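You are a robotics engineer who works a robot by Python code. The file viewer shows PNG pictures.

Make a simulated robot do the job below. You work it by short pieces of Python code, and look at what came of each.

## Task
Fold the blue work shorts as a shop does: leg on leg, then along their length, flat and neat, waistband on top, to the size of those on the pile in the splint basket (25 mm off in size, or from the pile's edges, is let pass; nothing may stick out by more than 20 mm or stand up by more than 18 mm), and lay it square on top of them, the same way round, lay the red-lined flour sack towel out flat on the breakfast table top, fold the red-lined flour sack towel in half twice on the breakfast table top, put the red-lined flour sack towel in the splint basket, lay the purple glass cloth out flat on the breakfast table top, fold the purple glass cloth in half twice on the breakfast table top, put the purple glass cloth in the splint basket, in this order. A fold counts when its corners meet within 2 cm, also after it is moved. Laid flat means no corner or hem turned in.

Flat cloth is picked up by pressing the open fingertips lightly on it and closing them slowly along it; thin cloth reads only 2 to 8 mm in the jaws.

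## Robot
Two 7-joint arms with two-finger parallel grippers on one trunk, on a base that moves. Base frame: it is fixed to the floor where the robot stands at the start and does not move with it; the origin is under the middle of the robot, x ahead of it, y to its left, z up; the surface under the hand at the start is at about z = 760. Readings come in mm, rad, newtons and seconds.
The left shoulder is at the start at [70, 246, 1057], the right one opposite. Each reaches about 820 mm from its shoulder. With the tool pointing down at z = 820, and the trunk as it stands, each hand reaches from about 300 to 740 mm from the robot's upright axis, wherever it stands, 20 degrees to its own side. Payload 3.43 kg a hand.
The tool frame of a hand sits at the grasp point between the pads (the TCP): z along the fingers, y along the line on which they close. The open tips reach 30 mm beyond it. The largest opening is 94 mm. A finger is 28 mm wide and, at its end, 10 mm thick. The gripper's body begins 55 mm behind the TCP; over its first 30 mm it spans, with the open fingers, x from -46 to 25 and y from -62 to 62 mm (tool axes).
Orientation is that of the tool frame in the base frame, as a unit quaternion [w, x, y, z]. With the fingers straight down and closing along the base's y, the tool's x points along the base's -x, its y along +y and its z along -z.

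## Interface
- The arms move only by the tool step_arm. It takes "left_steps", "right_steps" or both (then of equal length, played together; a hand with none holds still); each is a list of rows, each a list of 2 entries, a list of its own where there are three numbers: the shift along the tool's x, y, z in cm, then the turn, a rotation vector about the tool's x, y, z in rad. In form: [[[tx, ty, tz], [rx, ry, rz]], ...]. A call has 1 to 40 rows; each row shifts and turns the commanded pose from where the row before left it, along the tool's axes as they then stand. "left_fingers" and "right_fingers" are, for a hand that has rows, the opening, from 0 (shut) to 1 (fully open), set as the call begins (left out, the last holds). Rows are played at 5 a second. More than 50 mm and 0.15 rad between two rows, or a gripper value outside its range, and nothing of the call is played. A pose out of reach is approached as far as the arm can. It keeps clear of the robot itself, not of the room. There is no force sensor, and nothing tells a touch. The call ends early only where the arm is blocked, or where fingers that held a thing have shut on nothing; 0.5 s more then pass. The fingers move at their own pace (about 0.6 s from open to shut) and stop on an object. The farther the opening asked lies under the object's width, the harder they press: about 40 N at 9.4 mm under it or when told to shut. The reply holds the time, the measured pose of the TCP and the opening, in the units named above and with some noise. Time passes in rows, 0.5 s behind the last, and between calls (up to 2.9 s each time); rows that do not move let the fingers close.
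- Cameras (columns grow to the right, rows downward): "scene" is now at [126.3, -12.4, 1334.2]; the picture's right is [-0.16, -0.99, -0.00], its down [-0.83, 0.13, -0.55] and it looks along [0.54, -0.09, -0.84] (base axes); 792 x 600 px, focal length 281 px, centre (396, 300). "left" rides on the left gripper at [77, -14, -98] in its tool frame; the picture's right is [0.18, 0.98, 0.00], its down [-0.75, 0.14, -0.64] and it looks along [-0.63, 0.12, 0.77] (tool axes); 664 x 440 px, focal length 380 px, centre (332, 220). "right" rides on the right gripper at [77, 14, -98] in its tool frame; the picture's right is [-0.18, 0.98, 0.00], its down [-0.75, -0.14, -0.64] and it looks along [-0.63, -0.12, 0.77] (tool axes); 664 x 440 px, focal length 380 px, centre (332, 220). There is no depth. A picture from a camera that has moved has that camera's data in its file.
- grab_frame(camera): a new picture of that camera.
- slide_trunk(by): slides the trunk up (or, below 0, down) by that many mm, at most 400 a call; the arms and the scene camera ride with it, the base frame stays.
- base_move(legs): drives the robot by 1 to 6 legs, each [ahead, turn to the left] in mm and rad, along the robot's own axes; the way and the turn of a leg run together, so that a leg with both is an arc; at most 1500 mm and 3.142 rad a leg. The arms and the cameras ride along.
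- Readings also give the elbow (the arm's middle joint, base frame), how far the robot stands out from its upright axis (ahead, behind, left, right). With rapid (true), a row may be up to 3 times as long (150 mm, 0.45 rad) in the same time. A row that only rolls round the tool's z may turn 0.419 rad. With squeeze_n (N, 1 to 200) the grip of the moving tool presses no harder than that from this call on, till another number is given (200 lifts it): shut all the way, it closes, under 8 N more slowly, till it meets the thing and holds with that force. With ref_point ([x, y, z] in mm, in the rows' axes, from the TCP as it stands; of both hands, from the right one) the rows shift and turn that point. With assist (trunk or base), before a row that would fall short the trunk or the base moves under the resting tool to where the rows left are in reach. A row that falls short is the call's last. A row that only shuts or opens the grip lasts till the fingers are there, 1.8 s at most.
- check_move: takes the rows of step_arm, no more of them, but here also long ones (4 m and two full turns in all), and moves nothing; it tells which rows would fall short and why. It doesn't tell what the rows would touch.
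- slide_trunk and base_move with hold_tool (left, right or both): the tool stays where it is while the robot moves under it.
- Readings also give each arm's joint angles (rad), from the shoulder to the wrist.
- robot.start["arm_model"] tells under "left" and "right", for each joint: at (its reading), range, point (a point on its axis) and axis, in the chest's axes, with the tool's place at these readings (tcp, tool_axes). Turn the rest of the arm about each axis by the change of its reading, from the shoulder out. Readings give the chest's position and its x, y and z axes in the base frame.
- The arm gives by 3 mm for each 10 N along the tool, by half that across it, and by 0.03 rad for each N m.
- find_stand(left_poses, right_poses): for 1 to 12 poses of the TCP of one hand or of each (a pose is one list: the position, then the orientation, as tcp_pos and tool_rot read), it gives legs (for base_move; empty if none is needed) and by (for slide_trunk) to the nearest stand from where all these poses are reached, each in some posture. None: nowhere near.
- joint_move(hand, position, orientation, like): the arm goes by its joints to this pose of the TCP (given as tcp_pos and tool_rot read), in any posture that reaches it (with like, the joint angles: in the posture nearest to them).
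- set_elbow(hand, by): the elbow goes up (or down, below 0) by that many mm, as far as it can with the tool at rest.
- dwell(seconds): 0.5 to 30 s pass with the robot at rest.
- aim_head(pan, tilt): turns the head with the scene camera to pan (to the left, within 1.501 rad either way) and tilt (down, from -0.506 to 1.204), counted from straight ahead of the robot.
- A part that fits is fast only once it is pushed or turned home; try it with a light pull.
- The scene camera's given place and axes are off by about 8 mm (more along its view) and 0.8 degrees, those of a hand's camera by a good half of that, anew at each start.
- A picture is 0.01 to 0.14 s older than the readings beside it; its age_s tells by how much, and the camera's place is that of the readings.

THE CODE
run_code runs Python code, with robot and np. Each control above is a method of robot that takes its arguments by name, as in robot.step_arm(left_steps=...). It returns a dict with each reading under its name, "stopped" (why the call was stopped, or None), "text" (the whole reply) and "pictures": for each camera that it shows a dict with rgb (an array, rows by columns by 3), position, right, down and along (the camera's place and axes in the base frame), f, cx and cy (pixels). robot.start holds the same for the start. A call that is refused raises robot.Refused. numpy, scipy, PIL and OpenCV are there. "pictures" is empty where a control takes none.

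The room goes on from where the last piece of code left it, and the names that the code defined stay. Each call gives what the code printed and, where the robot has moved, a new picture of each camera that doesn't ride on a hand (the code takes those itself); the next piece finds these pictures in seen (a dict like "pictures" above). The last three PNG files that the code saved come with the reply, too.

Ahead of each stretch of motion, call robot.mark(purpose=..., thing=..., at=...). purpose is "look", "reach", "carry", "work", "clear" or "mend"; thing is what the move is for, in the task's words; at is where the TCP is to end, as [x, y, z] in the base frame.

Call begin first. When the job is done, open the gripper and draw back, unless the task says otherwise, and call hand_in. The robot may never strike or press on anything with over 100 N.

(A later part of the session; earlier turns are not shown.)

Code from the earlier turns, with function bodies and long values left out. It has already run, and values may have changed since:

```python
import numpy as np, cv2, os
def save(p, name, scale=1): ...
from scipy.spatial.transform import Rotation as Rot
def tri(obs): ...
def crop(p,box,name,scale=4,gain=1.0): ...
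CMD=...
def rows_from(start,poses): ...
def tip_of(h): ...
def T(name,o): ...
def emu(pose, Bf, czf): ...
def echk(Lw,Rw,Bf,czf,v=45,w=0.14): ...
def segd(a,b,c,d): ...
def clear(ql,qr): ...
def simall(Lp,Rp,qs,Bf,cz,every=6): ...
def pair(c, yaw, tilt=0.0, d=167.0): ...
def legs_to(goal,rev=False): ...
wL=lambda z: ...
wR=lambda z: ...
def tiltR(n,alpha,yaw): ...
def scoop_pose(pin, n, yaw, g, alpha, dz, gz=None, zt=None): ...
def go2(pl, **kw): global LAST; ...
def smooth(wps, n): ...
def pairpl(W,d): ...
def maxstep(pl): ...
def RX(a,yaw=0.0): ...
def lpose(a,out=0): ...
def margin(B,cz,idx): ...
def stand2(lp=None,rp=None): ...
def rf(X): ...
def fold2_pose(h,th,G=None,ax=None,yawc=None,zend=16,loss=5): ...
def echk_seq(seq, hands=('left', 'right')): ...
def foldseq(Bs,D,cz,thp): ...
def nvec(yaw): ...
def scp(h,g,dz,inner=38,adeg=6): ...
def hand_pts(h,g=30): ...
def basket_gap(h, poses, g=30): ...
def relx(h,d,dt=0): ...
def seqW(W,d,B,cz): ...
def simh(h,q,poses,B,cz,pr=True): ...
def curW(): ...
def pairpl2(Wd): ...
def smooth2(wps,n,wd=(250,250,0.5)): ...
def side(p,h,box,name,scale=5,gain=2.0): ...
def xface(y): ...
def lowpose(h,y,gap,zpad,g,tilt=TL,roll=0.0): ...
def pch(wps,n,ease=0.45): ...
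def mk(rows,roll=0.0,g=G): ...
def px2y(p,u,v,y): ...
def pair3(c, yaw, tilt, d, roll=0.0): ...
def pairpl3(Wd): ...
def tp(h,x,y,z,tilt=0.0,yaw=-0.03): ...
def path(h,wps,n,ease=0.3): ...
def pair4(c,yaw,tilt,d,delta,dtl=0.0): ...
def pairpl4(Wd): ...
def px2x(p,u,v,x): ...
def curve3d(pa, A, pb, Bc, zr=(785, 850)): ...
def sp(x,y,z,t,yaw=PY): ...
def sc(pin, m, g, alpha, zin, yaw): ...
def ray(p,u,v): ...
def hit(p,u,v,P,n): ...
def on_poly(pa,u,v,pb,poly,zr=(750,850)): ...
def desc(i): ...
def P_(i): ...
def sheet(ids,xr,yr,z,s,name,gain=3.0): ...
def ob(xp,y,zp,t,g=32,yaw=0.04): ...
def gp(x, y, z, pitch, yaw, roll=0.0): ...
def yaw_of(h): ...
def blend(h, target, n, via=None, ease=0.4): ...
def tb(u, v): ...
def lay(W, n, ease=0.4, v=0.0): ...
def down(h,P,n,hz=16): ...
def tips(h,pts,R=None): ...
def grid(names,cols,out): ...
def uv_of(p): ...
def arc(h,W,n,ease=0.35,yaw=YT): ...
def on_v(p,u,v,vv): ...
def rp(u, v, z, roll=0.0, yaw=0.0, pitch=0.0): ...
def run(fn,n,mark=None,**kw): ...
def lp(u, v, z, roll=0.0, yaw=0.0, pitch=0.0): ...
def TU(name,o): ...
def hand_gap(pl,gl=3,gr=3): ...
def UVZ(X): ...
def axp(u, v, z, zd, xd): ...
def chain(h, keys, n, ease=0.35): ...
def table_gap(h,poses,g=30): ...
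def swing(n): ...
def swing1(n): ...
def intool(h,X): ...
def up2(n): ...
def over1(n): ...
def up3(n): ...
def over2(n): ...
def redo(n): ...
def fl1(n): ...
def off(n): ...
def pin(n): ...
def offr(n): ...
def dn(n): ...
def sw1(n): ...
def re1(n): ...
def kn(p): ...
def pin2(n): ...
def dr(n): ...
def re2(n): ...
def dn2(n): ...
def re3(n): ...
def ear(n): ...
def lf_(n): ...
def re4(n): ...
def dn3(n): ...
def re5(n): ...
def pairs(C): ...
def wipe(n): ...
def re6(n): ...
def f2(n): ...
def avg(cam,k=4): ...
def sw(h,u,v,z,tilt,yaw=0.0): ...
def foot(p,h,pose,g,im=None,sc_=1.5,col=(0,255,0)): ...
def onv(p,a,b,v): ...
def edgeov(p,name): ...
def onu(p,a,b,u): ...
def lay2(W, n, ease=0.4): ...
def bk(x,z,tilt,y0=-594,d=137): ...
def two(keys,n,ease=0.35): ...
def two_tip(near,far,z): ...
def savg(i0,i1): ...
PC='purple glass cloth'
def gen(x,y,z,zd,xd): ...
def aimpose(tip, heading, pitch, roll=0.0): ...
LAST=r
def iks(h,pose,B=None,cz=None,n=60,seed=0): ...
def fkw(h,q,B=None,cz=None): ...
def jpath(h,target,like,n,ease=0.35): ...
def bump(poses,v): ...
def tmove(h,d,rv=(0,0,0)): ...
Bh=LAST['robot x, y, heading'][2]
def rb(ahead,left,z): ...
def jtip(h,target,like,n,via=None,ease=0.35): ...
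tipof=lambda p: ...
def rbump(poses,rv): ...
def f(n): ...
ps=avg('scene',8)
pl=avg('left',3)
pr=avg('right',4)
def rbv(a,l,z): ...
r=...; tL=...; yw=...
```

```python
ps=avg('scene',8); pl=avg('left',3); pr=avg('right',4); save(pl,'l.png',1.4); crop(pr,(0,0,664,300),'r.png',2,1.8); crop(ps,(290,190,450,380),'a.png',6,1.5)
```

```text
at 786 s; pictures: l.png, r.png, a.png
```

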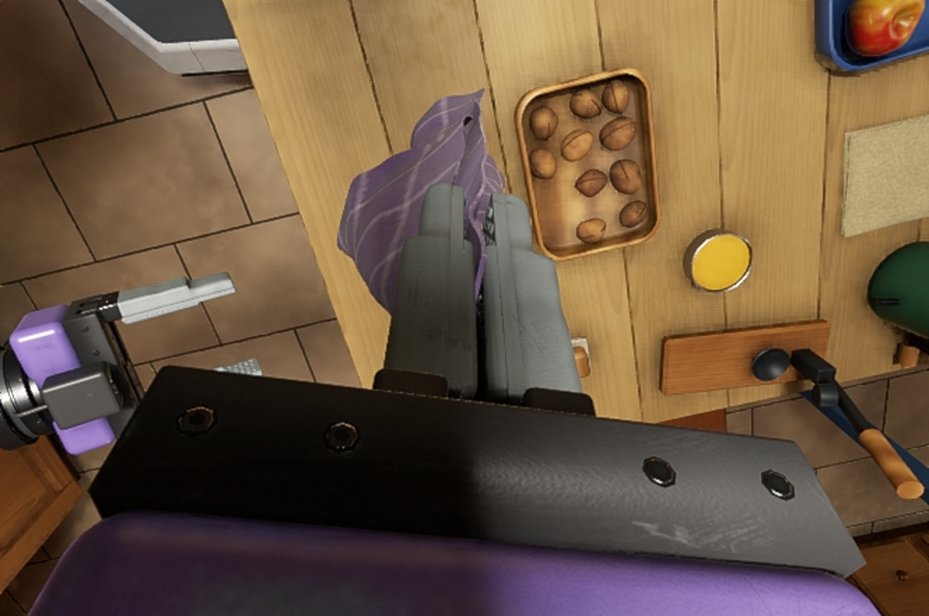

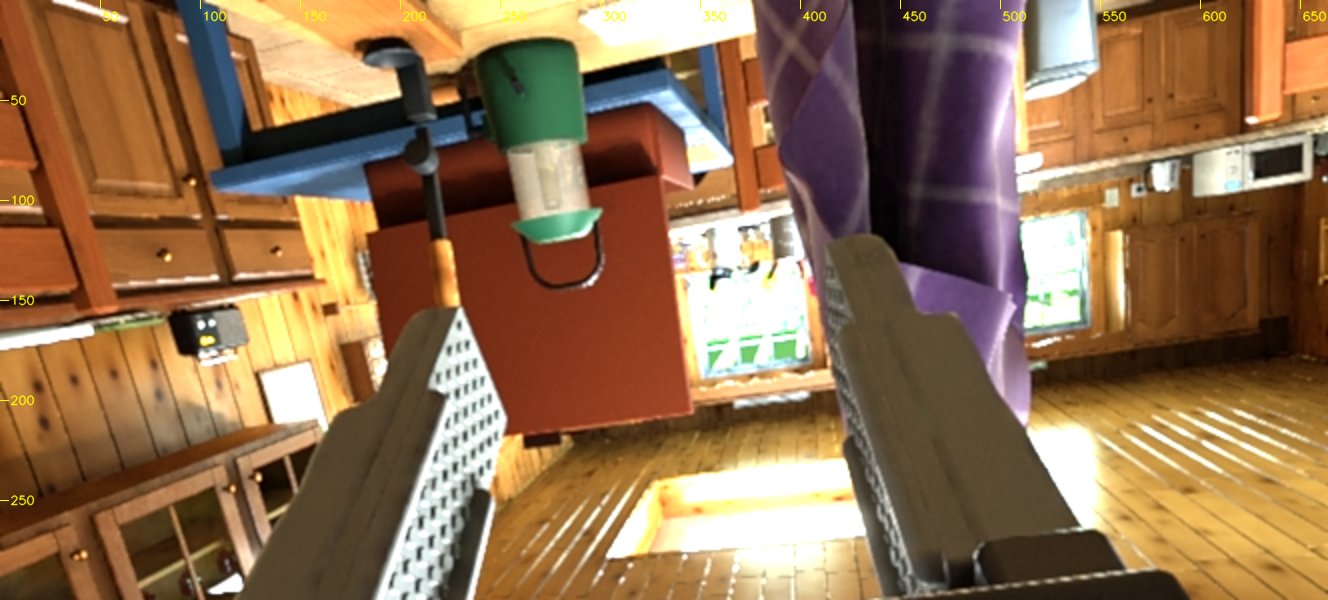

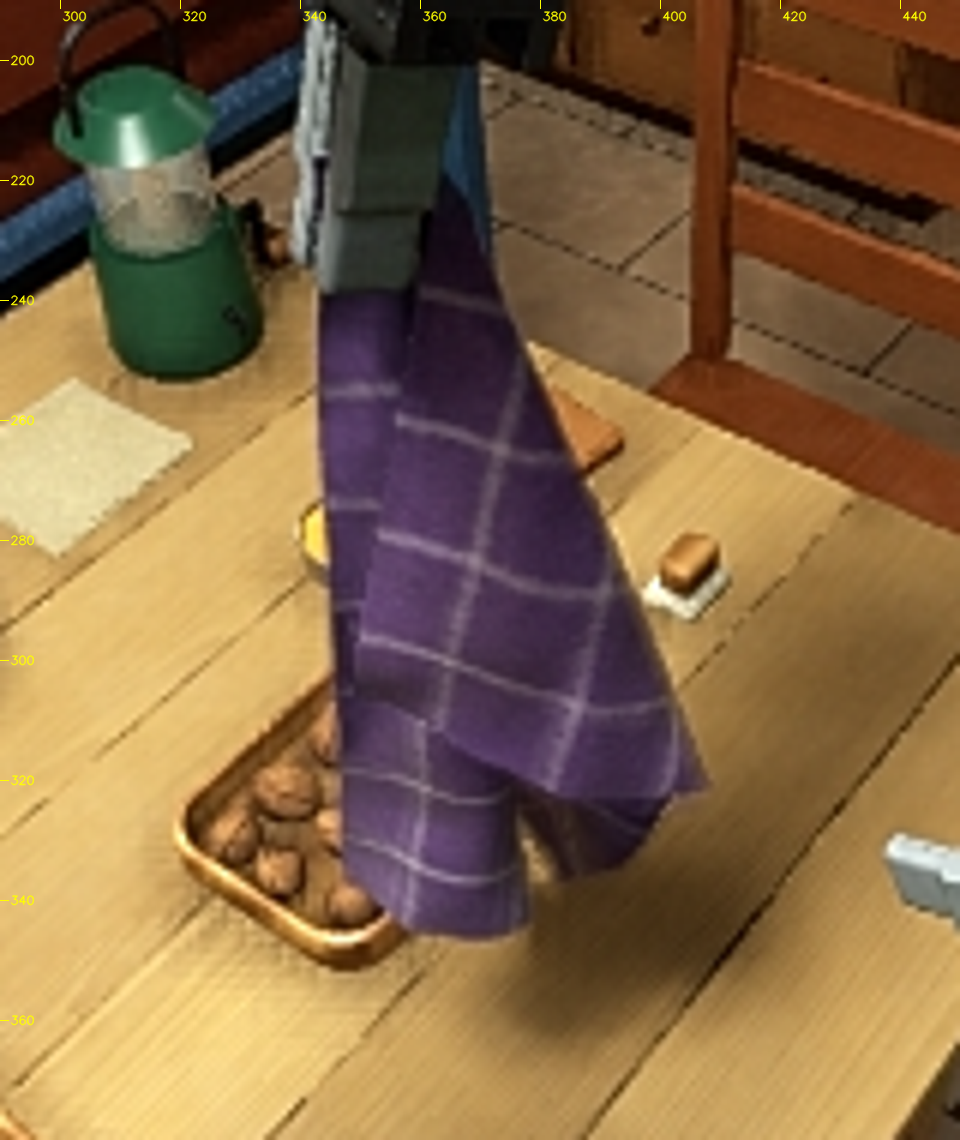

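```python
pr=avg('right',8); ps=avg('scene',12); crop(pr,(370,0,540,230),'a.png',5,2.0); crop(ps,(335,265,415,350),'b.png',12,1.9)
def RB(X):
    B=LAST['robot x, y, heading']; return np.round(Rot.from_euler('z',-B[2]).apply(np.array(X)-[B[0],B[1],0]))
X=T('Bp',[(pr,506,147),(ps,348.5,305)]); print(RB(X),RB(tip_of('left')),np.linalg.norm(X-tip_of('left')))
```

```text
Bp [ 539.4 -957.6 1048.3] [2.6 2.6]
[ 556.  111. 1048.] [ 550.   80. 1255.] 209.03339878530653
at 786 s; pictures: a.png, b.png
```

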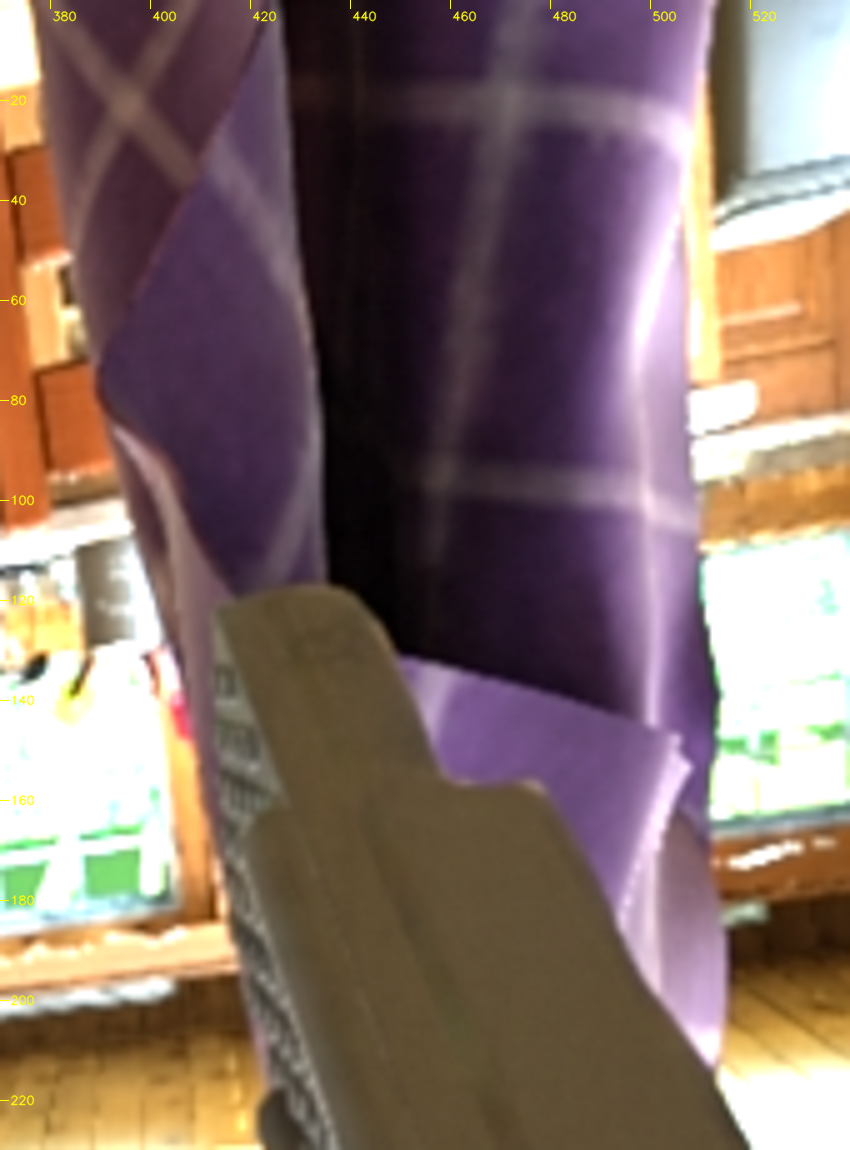

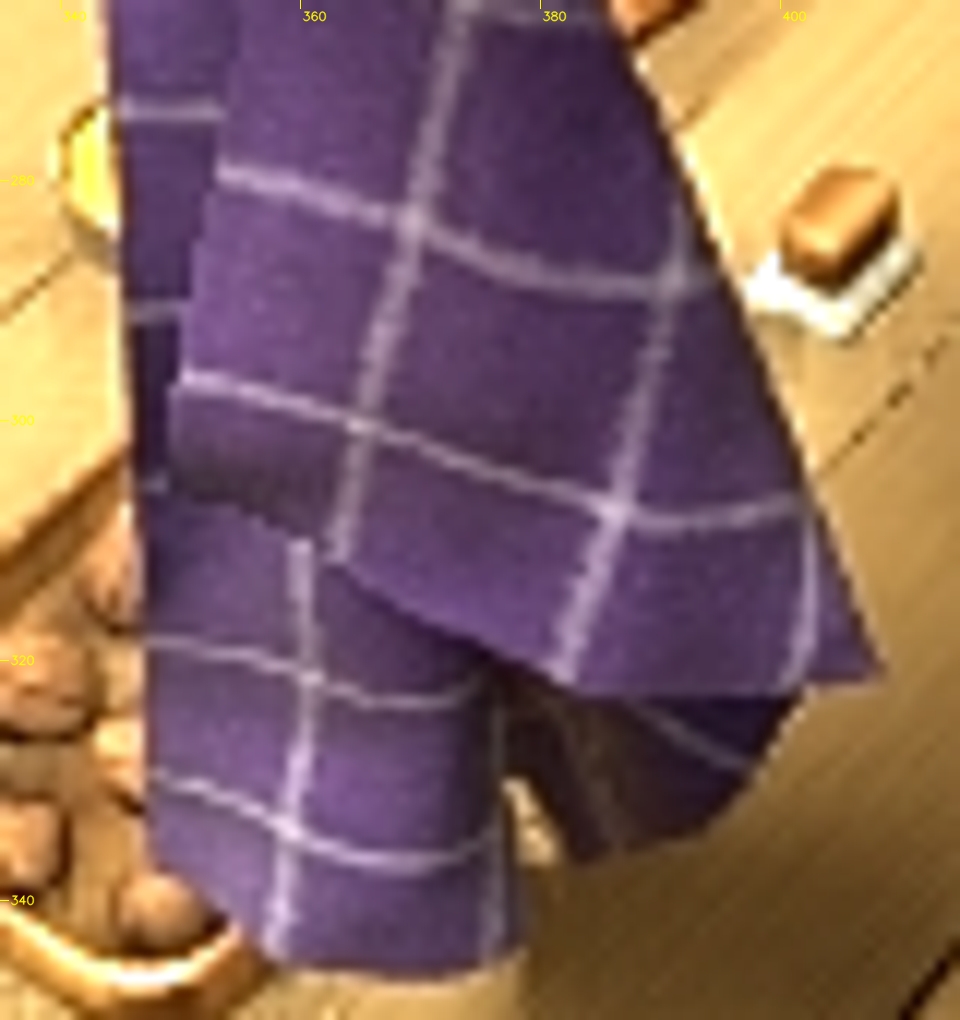

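```python
Bp=X
for nm,a,b in (('hem stripe',(457,133),(363.3,311.5)),('hem2 185',(492,184),(350.2,296.5)),('back 1',(499,101),(360.6,321.5)),('back 2',(507,27),(359,334)),('back 3',(457,95),(376.5,321)),('back 4',(471,21),(376.5,335)),('fold',(390,76),(408.5,321))):
    Y,res=tri([(pr,*a),(ps,*b)]); print(nm,RB(Y),np.round(res,1))
for yw in (1.5,1.9,2.3):
  for lean in (0.3,0.0):
    tL=gen(*rb(490,-20,1255),rbv(-lean*np.sin(yw),lean*np.cos(yw),-1),rbv(-np.sin(yw),np.cos(yw),0))
    print(yw,lean,robot.check_move(left_steps=rows_from(CMD['left'],blend('left',tL,14)))['text'][:150])
```

```text
hem stripe [ 570.   74. 1023.] [8.6 8.6]
hem2 185 [ 563.  102. 1076.] [1.5 1.5]
back 1 [ 544.   84. 1007.] [2. 2.]
back 2 [540.  93. 955.] [0.2 0.2]
back 3 [555.  45. 996.] [4.1 4.1]
back 4 [543.  48. 950.] [3. 3.]
fold [559. -34. 983.] [0.9 0.9]
1.5 0.3 every row is in reach
1.5 0.0 every row is in reach
1.9 0.3 left hand would fall short: row 12, 13, 14 (row 12: the arm would meet the robot's body; short by 3.0 mm and 0.035 rad; another posture of the arm rea
1.9 0.0 left hand would fall short: row 11, 12, 13, 14 (row 11: joint 6, 7 at its end (1 is at the shoulder); short by 4.0 mm and 0.035 rad; another posture o
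2.3 0.3 left hand would fall short: row 10, 11, 12, 13, 14 (row 10: the arm would meet the robot's body; short by 5.0 mm and 0.087 rad; another posture of the
2.3 0.0 left hand would fall short: row 10, 11, 12, 13, 14 (row 10: joint 6, 7 at its end (1 is at the shoulder); short by 12.0 mm and 0.175 rad; another post
at 786 s; pictures: scene
```

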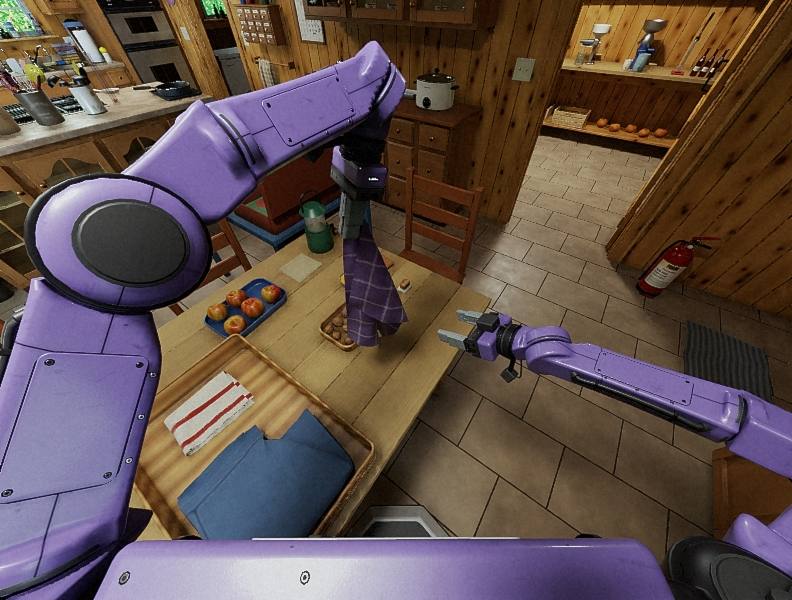

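```python
ok=None
for yw in (1.8,1.65,1.5):
    tL=gen(*rb(640,-10,1262),rbv(0.2,-0.5,-0.84),rbv(-np.sin(yw),np.cos(yw),0))
    t=robot.check_move(left_steps=rows_from(CMD['left'],blend('left',tL,14)))['text']; print(yw,t[:150])
    if 'every row' in t: ok=tL; break
if ok: r=run(lambda n:{'left':blend('left',ok,n)},13,('carry',PC,'left'))
```

```text
1.8 left hand would fall short: row 12, 13, 14 (row 12: joint 5, 7 at its end (1 is at the shoulder); short by 5.0 mm and 0.087 rad; another posture of th
1.65 left hand would fall short: row 13, 14 (row 13: joint 5, 7 at its end (1 is at the shoulder); short by 5.0 mm and 0.087 rad; another posture of the ar
1.5 left hand would fall short: row 14 (row 14: joint 5, 7 at its end (1 is at the shoulder); short by 4.0 mm and 0.052 rad; another posture of the arm re
at 786 s; pictures: scene
```

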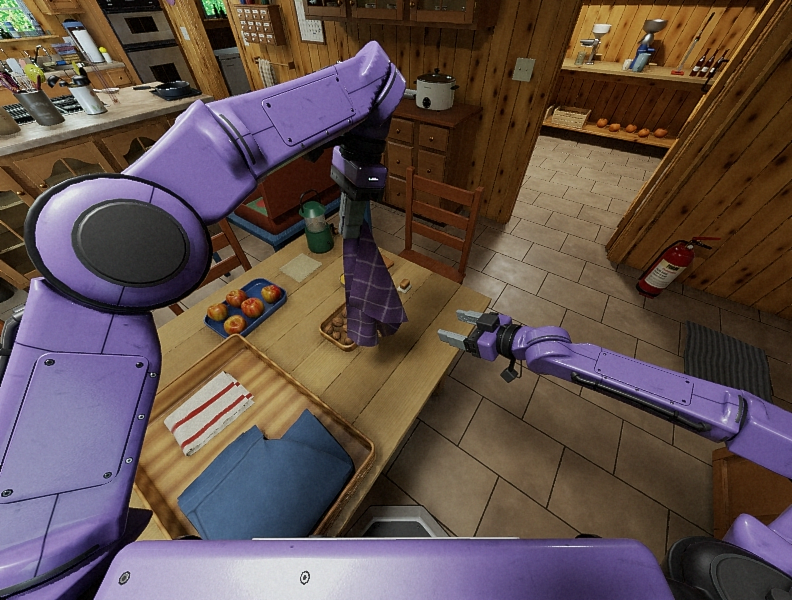

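```python
ps=avg('scene',8); pl=avg('left',3); pr=avg('right',4); save(pl,'l.png',1.4); crop(pr,(0,0,664,300),'r.png',2,1.8); crop(ps,(330,170,490,360),'a.png',6,1.5)
```

```text
at 786 s; pictures: l.png, r.png, a.png
```

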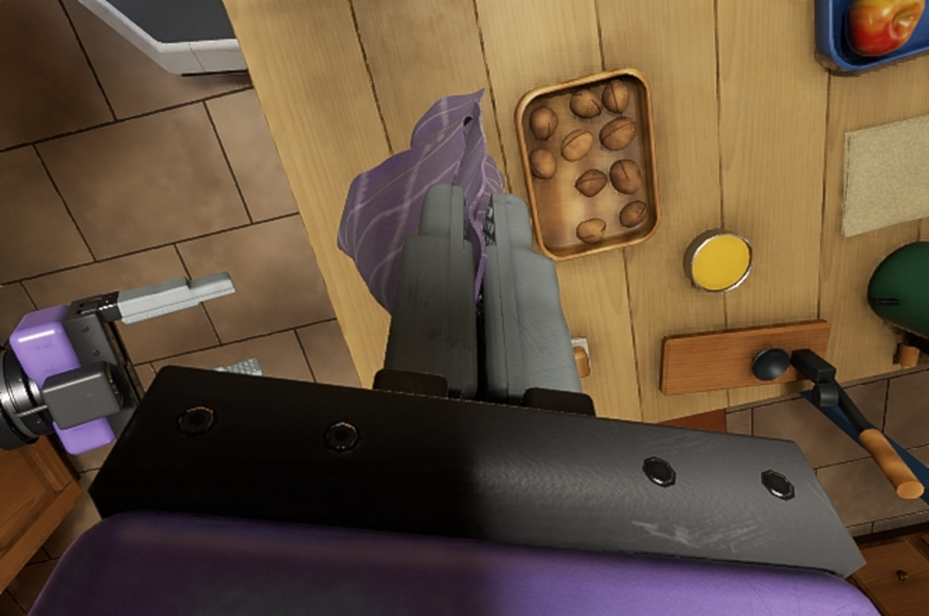

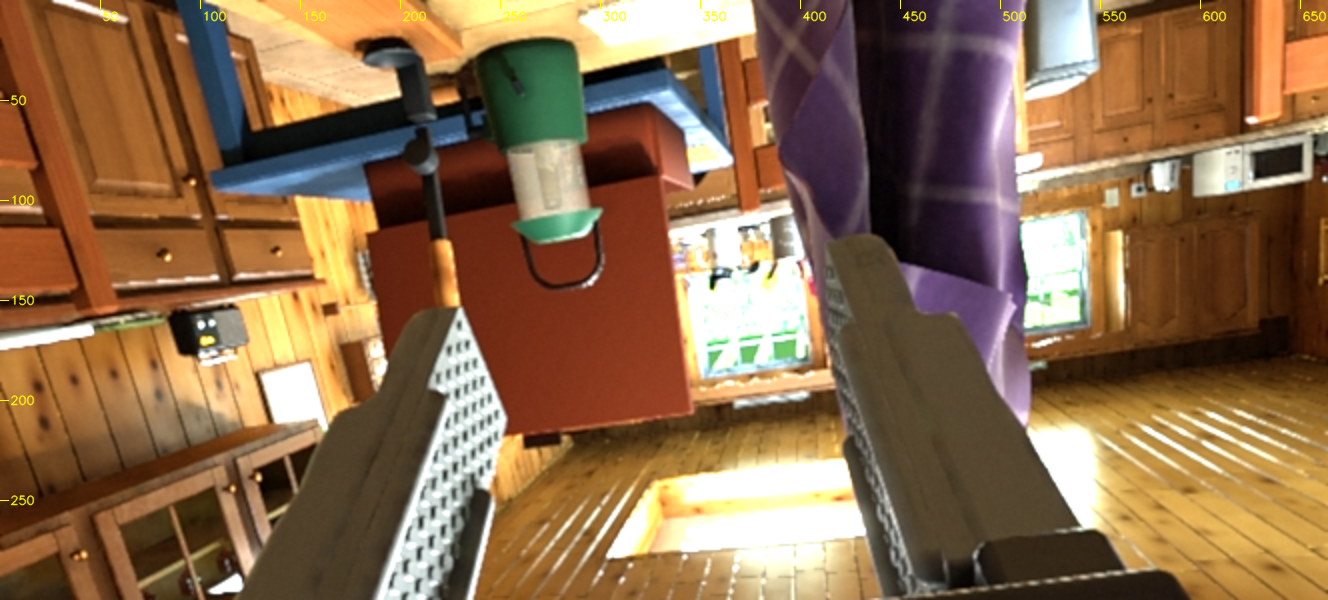

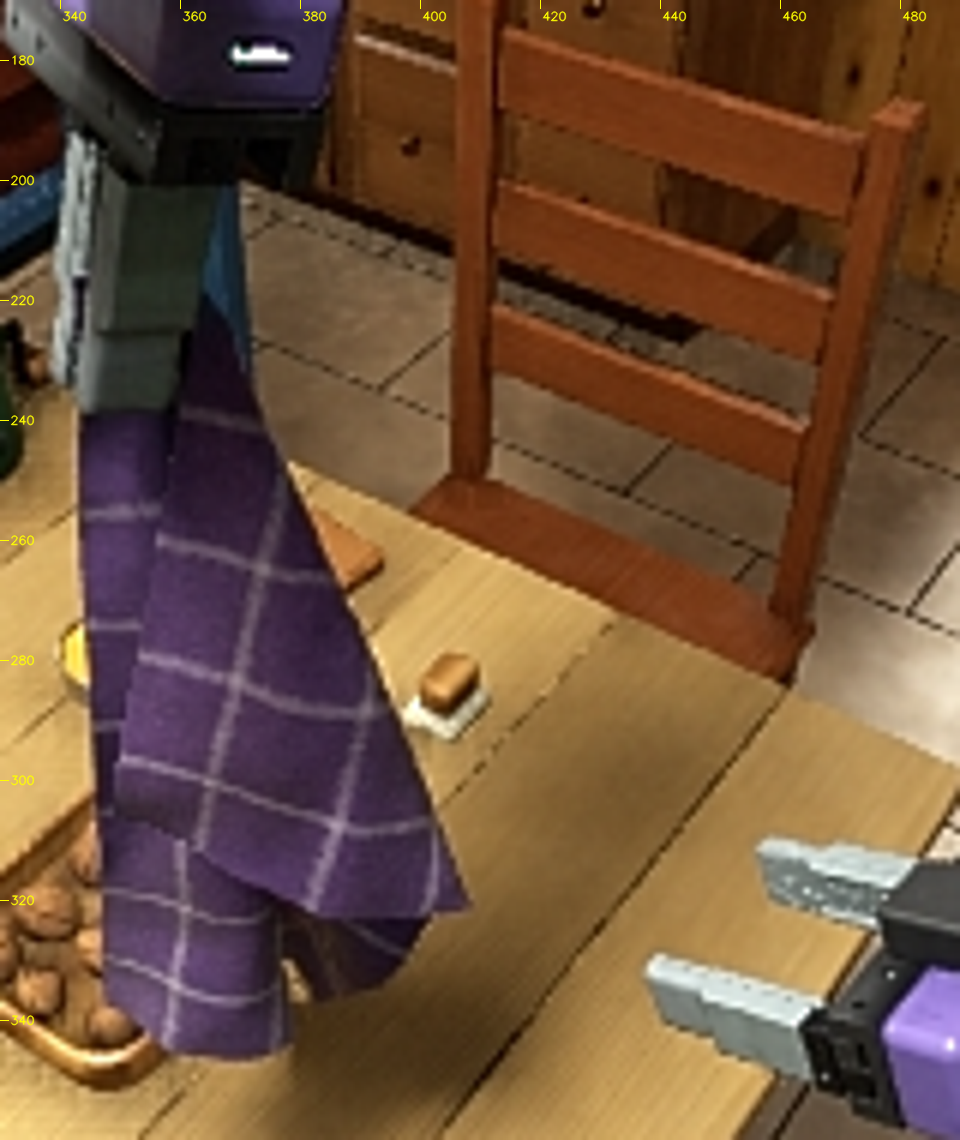

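```python
for yw,zd in ((1.8,(0.2,-0.5,-0.84)),(1.8,(0.1,-0.1,-1)),(2.2,(0.1,-0.1,-1)),(1.8,(0.3,0.2,-1))):
    tL=gen(*rb(590,40,1250),rbv(*zd),rbv(-np.sin(yw),np.cos(yw),0)); print(yw,zd)
    for q,e,m in iks('left',tL,n=50)[:5]: print('  ',np.round(q,2),RB(e),round(m,2))
    print('  ',robot.check_move(left_steps=rows_from(CMD['left'],blend('left',tL,14)))['text'][:150])
```

```text
1.8 (0.2, -0.5, -0.84)
   [ 2.69 -0.14  0.12  1.39  0.98 -1.24  0.52] [ 220.  202. 1498.] 0.26
   [ 2.48  0.34  0.73  1.39  0.02 -1.14  1.03] [ 260.  324. 1459.] 0.49
   [ 2.69 -0.38 -0.14  1.39  1.4  -1.43  0.43] [ 214.  142. 1484.] 0.02
   [ 2.16  0.53  1.25  1.39 -0.47 -1.34  1.38] [ 295.  369. 1392.] 0.81
   [ 2.16  0.53  1.24  1.39  1.92  1.34 -2.51] [ 294.  368. 1392.] 0.49
   left hand would fall short: row 12, 13, 14 (row 12: joint 5, 7 at its end (1 is at the shoulder); short by 3.0 mm and 0.105 rad; another posture of th
1.8 (0.1, -0.1, -1)
   [ 1.62  0.09  2.26  1.03 -0.02  2.78  2.98] [ 359.  251. 1285.] 0.02
   [ 2.56 -0.38  0.01  1.03  0.89 -1.66  0.93] [ 241.  138. 1462.] 0.02
   [ 2.4   0.03  0.73  1.03  0.05 -1.68  1.32] [ 281.  235. 1453.] 0.43
   [ 2.19  0.18  1.18  1.03  1.63  1.87 -2.75] [ 312.  272. 1412.] 0.26
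   [ 2.4   0.04  0.75  1.03  2.15  1.68 -2.83] [ 283.  238. 1451.] 0.18
   every row is in reach
2.2 (0.1, -0.1, -1)
   [ 2.14  0.2   1.28  1.03  1.5   1.93 -2.35] [ 319.  276. 1401.] 0.6
   [ 2.56 -0.38  0.01  1.03  0.89 -1.66  1.33] [ 241.  138. 1462.] 0.02
   [ 2.48 -0.08  0.5   1.03  0.29 -1.63  1.58] [ 266.  208. 1464.] 0.32
   [ 2.42  0.02  0.7   1.03  2.22  1.67 -2.45] [ 279.  232. 1455.] 0.42
   [ 1.93  0.22  1.66  1.03  1.02  2.18 -2.42] [ 339.  281. 1357.] 0.58
   left hand would fall short: row 12, 13, 14 (row 12: joint 6, 7 at its end (1 is at the shoulder); short by 2.0 mm and 0.105 rad; another posture of th
1.8 (0.3, 0.2, -1)
   [ 1.69  0.08  2.05  1.13 -0.2   2.84  2.94] [ 357.  242. 1302.] 0.02
   [ 2.65 -0.38  0.26  1.13  0.33 -1.48  1.1 ] [ 220.  131. 1474.] 0.02
   [ 2.27  0.09  1.13  1.13  1.39  1.89 -2.65] [ 301.  245. 1430.] 0.35
   [ 2.49 -0.09  0.71  1.13  1.96  1.63 -2.68] [ 261.  202. 1468.] 0.32
   [ 1.98  0.15  1.59  1.13  0.73  2.28 -2.82] [ 336.  260. 1369.] 0.19
   every row is in reach
at 786 s; pictures: scene
```

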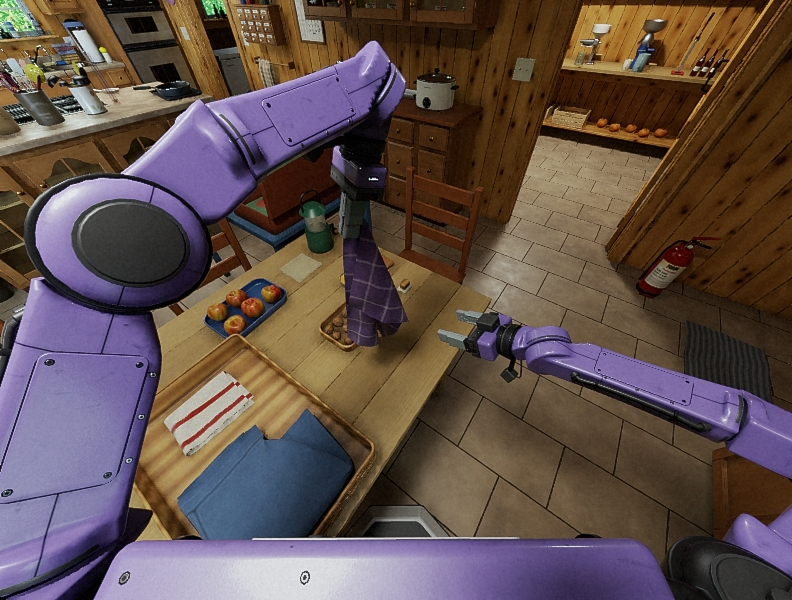

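```python
yw=1.8
for a_,l_ in ((600,0),(590,-30),(620,20)):
    tL=gen(*rb(a_,l_,1250),rbv(0.1,-0.1,-1),rbv(-np.sin(yw),np.cos(yw),0))
    for hd in (-0.3,):
        b=np.array([a_-25,l_+15]); d=np.array([np.cos(hd),np.sin(hd)])
        tR=aimpose(rb(*(b-d*85),1068),Bh+hd,0.1); tR2=aimpose(rb(*(b+d*20),1058),Bh+hd,0.1)
        PL=blend('left',tL,14); PR=blend('right',tR,14,via=[(0.5,*rb(470,-60,1045))])
        print(a_,l_,hd,robot.check_move(left_steps=rows_from(CMD['left'],PL+[tL]),right_steps=rows_from(CMD['right'],PR+[tR2]))['text'][:400],hand_gap({'left':PL,'right':PR},7,60).min())
```

```text
600 0 -0.3 right hand would fall short: row 5, 6, 7, 8, 9, 10, 11, 12, 13, 14, 15 (row 5: joint 3, 5 at its end (1 is at the shoulder); short by 5.0 mm and 0.035 rad; another posture of the arm reaches the last pose; with assist the robot looks for a place from which the rows are in reach) 192.0
590 -30 -0.3 right hand would fall short: row 5, 6, 7, 8, 9, 10, 11, 12, 13, 14, 15 (row 5: joint 3, 5 at its end (1 is at the shoulder); short by 5.0 mm and 0.035 rad; another posture of the arm reaches the last pose; with assist the robot looks for a place from which the rows are in reach) 192.0
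620 20 -0.3 right hand would fall short: row 5, 6, 7, 8, 9, 10, 11, 12, 13, 14, 15 (row 5: joint 3, 5 at its end (1 is at the shoulder); short by 5.0 mm and 0.035 rad; another posture of the arm reaches the last pose; with assist the robot looks for a place from which the rows are in reach) 192.0
at 786 s; pictures: scene
```

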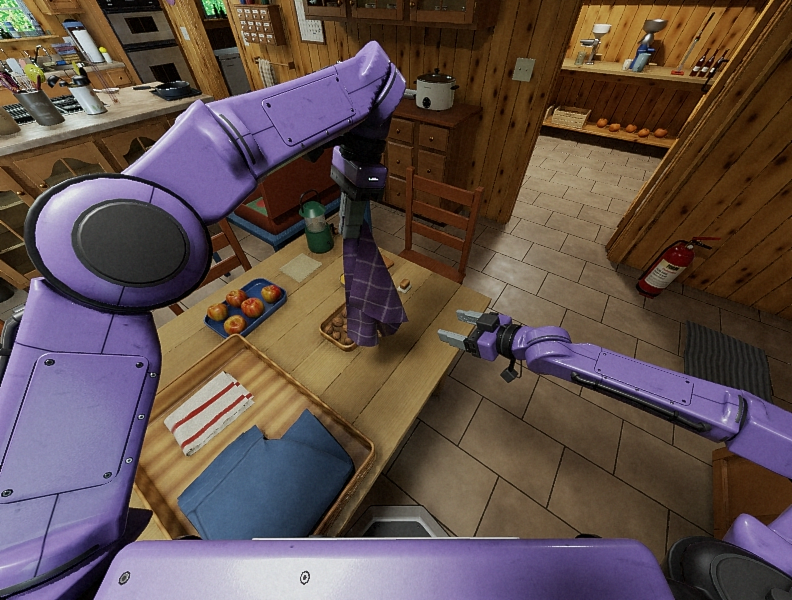

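```python
a_,l_=600,-20
tL=gen(*rb(a_,l_,1250),rbv(0.1,-0.1,-1),rbv(-np.sin(yw),np.cos(yw),0))
hd=-0.3; b=np.array([a_-25,l_+15]); d=np.array([np.cos(hd),np.sin(hd)])
tR=aimpose(rb(*(b-d*85),1068),Bh+hd,0.15); tR2=aimpose(rb(*(b+d*20),1058),Bh+hd,0.1)
sol=iks('right',tR,n=60)
for q,e,m in sol[:7]:
    P=jtip('right',tR,q,16,via=[(0.5,*rb(470,-60,1045))])
    print(np.round(q,2),RB(e),round(m,2),robot.check_move(right_steps=rows_from(CMD['right'],P+[tR2]))['text'][:140])
```

```text
[ 0.78  0.1   1.7   1.86 -2.84 -2.5   2.37] [ 276. -247. 1048.] 0.02 every row is in reach
[-0.19 -0.38  2.31  1.85 -1.93  1.28 -2.49] [  41. -118.  993.] 0.02 every row is in reach
[ 0.35 -0.02  2.01  1.86 -1.75  1.99 -2.66] [ 180. -213.  986.] 0.35 every row is in reach
[ 2.08 -0.36  0.85  1.85  0.18  2.18 -1.31] [ 310. -123. 1363.] 0.04 every row is in reach
[ 1.89 -0.22  0.94  1.86 -1.46 -2.45 -2.88] [ 339. -161. 1324.] 0.13 right hand would fall short: row 17 (row 17: joint 7 at its end (1 is at the shoulder); short by 57.0 mm and 0.017 rad; another posture of t
[ 1.66 -0.07  1.07  1.86 -0.77  2.76 -2.1 ] [ 357. -200. 1265.] 0.1 every row is in reach
[ 1.61 -0.04  1.11  1.86 -1.51 -2.84 -2.82] [ 358. -208. 1250.] 0.02 right hand would fall short: row 17 (row 17: joint 7 at its end (1 is at the shoulder); short by 58.0 mm and 0.017 rad; another posture of t
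at 786 s; pictures: scene
```

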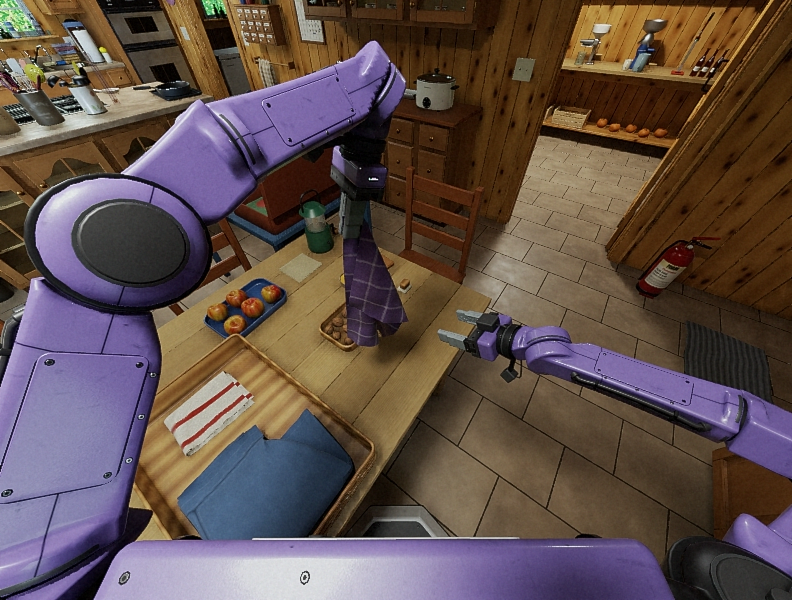

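```python
tL=gen(*rb(605,0,1250),rbv(0.1,-0.1,-1),rbv(-np.sin(yw),np.cos(yw),0))
r=run(lambda n:{'left':blend('left',tL,n)},13,('carry',PC,'left'))
```

```text
13 rows {'left': (7.9, 0.125)}
t 790.2 stopped None base [106.3, -591.7, -0.896] chest z 1253
 left [  483.4 -1061.9  1280.1] err [-0.4 -1.2  0.4] rot err 0.007 w 6.5 j [ 1.67 -0.1   2.32  0.75 -0.05  2.65  3.01] elbow [480.0, -744.0, 1303.0]
 right [  300.9 -1078.1  1033.8] err [-0.8 -0.   0.8] rot err 0.003 w 66.0 j [ 1.09  1.29  1.66  2.16 -2.06 -0.25  0.31] elbow [-193.0, -1042.0, 1205.0]
at 791 s; pictures: scene
```

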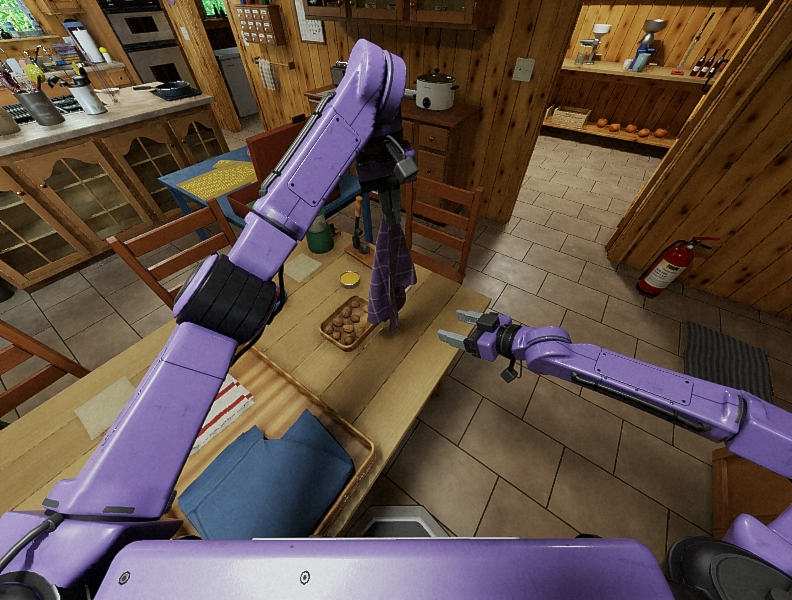

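```python
ps=avg('scene',8); pl=avg('left',3); pr=avg('right',4); save(pl,'l.png',1.4); crop(pr,(0,0,664,300),'r.png',2,1.8); crop(ps,(330,180,490,360),'a.png',6,1.5)
```

```text
at 792 s; pictures: l.png, r.png, a.png
```

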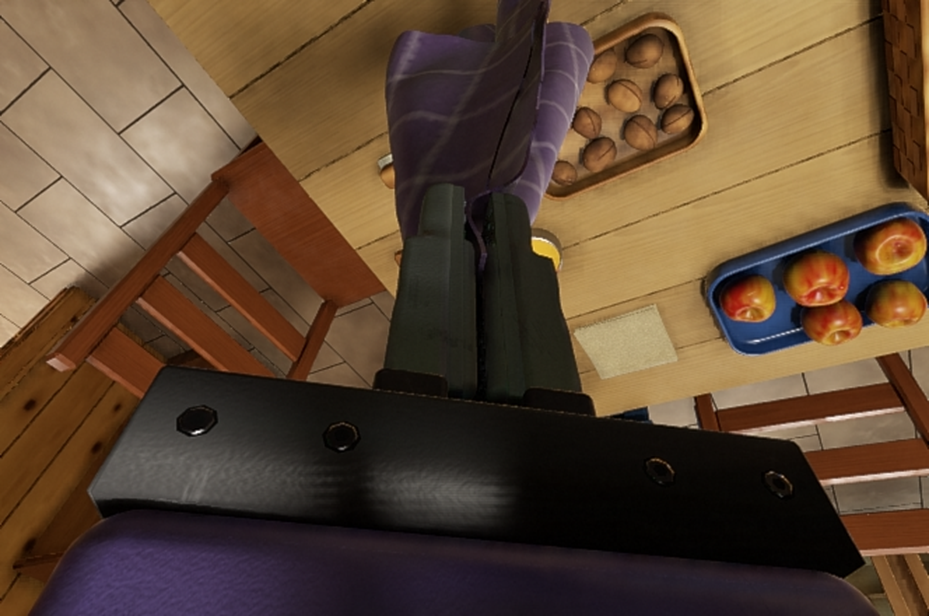

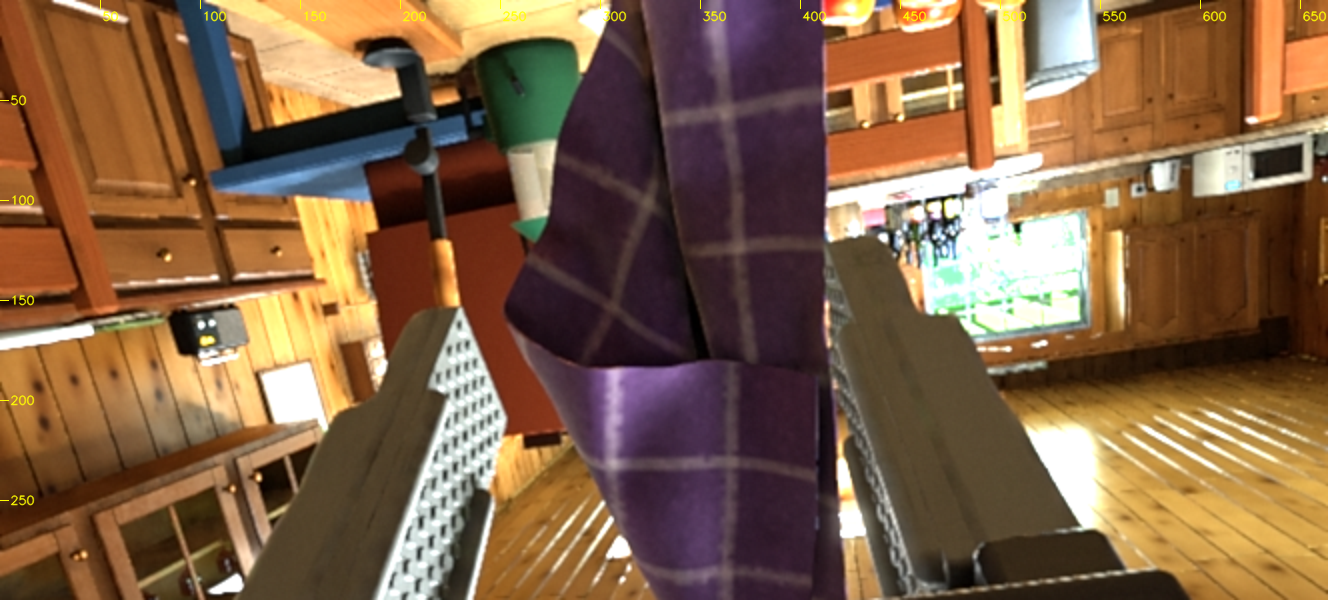

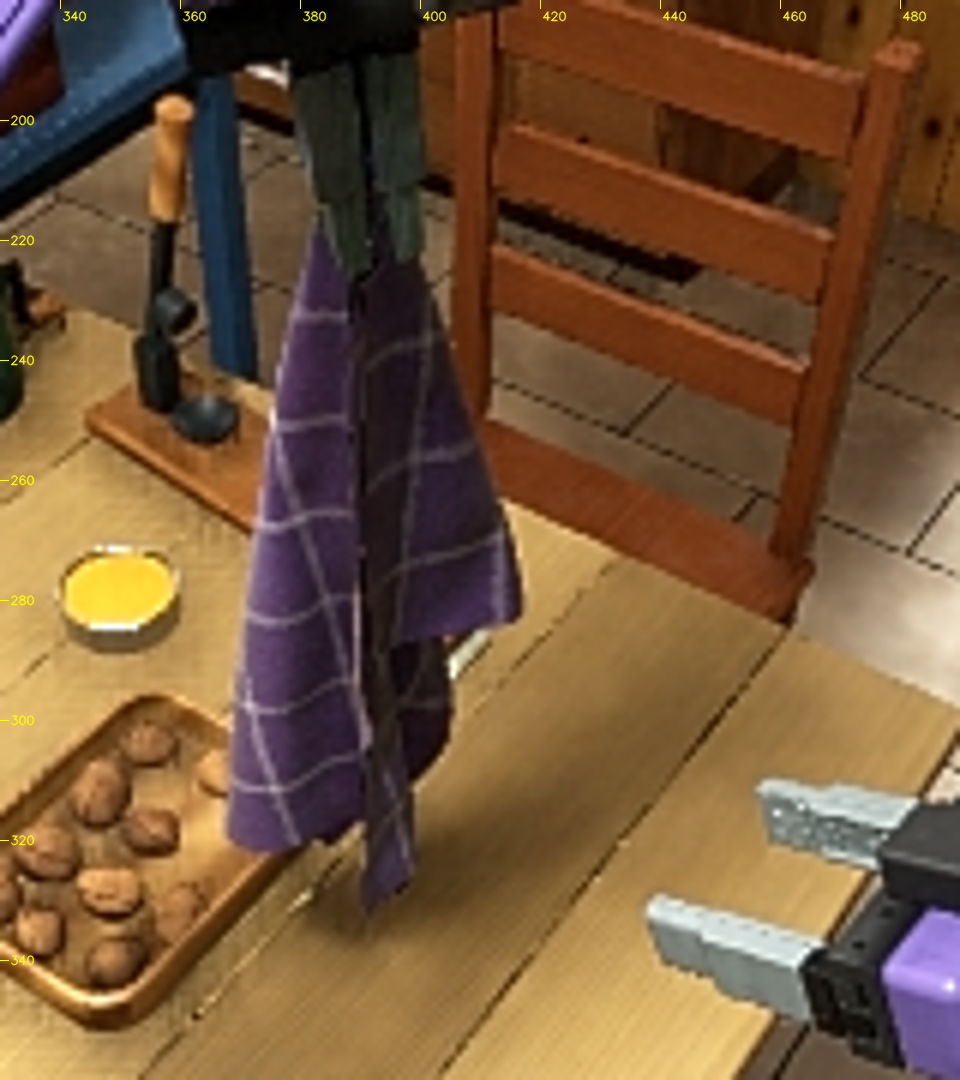

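```python
pr=avg('right',8); ps=avg('scene',14); pl=avg('left',6); crop(pr,(240,30,440,300),'a.png',4,2.2); crop(ps,(375,250,425,338),'b.png',12,2.2); crop(pl,(260,0,440,170),'c.png',5,1.8)
```

```text
at 792 s; pictures: a.png, b.png, c.png
```

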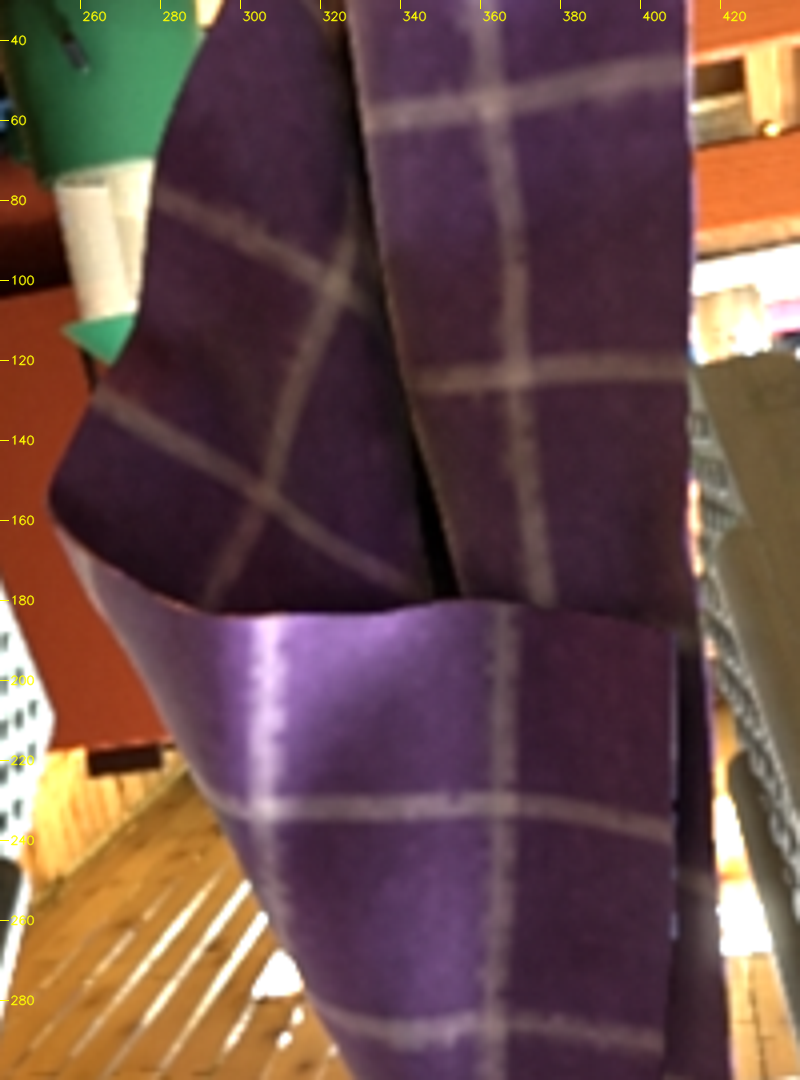

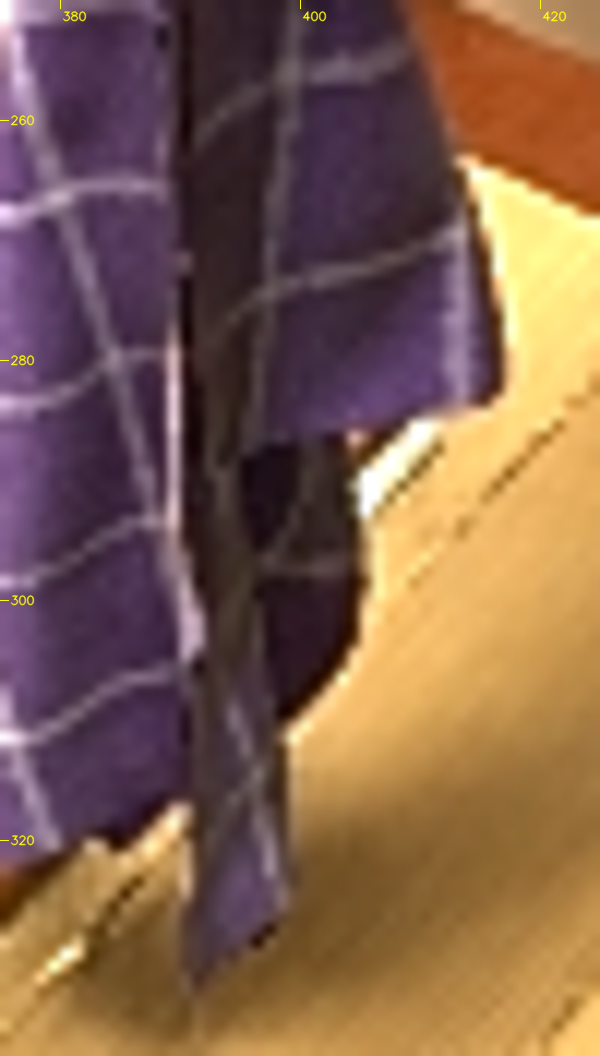

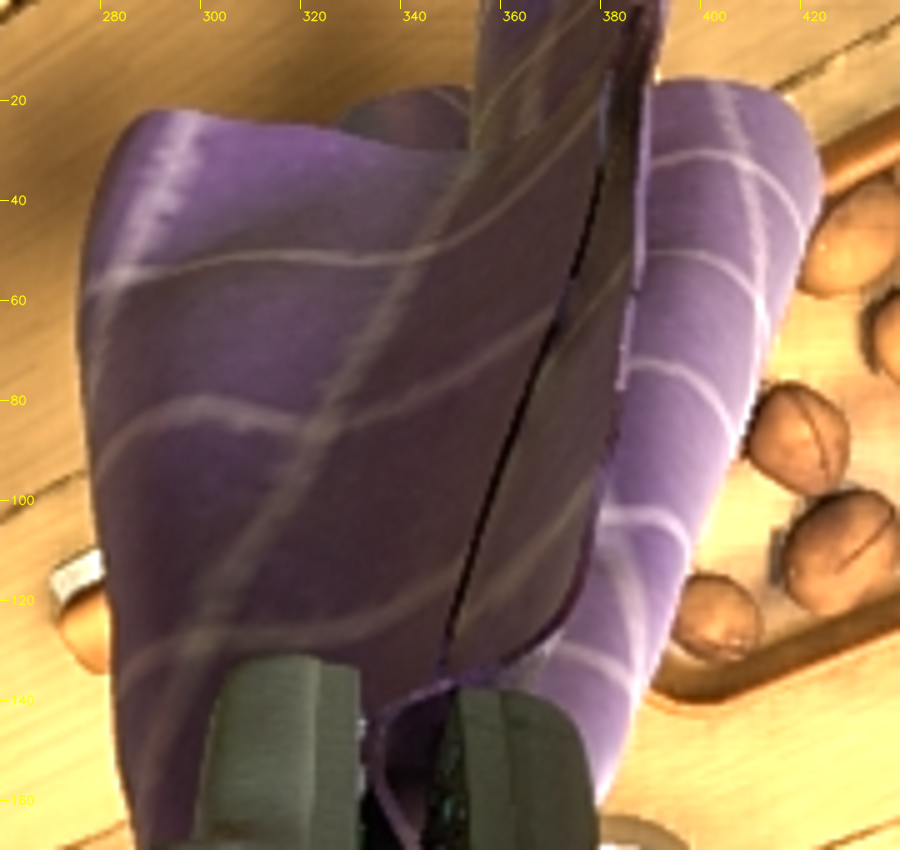

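```python
def TR(nm,o):
    X,res=tri(o); B=LAST['robot x, y, heading']; Y=Rot.from_euler('z',-B[2]).apply(X-[B[0],B[1],0]); print(nm,np.round(Y,1),np.round(res,1)); return Y
TR('B',[(pr,408.5,187),(pl,382,3)])
TR('f185',[(pr,408,238),(pl,381,20)])
TR('f185 x35',[(pr,366,231),(pl,342.5,51),(ps,397.5,274)])
TR('f hem35',[(pr,366,181),(pl,353.5,32),(ps,396,287.5)])
TR('f hem85',[(pr,307,184),(pl,297,23),(ps,413.5,284)])
TR('f185 x85',[(pr,306,232),(pl,283,55),(ps,413,269.5)])
TR('f135',[(pr,406,290),(pl,369,63)])
TR('p hem1 a',[(pr,418,253),(pl,386,52)])
TR('p x1',[(pr,369,123),(ps,394,301)])
TR('p x2',[(pr,362,56),(ps,396,315)])
TR('p hem1 b',[(pr,412,122),(ps,391,306)])
TR('Cp hem',[(pr,412,47),(ps,391.3,321)])
print(RB(tip_of('right')),RB(pr['position']))
```

```text
B [ 584.9    3.  1058.3] [2.2 2.2]
f185 [ 587.6    2.5 1098. ] [0.4 0.4]
f185 x35 [ 619.6  -10.  1091.2] [0.1 1.8 1.8]
f hem35 [ 615.6   -6.2 1050.3] [0.5 2.3 2.1]
f hem85 [ 633.   -51.1 1043.1] [0.2 2.  1.9]
f185 x85 [ 646.2  -49.6 1081.7] [0.4 2.2 2.5]
f135 [ 598.7    3.6 1145.4] [0.8 0.8]
p hem1 a [ 594.8   15.5 1117.2] [3.9 3.9]
p x1 [ 608.7    0.8 1006.7] [0.9 0.9]
p x2 [600.7  -4.4 959.7] [2.1 2.1]
p hem1 b [ 581.1   10.3 1013.6] [3.4 3.4]
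Cp hem [572.6   9.8 963.8] [2.2 2.2]
[ 520. -131. 1020.] [ 413. -227. 1007.]
at 792 s; pictures: none, as the robot has not moved
```

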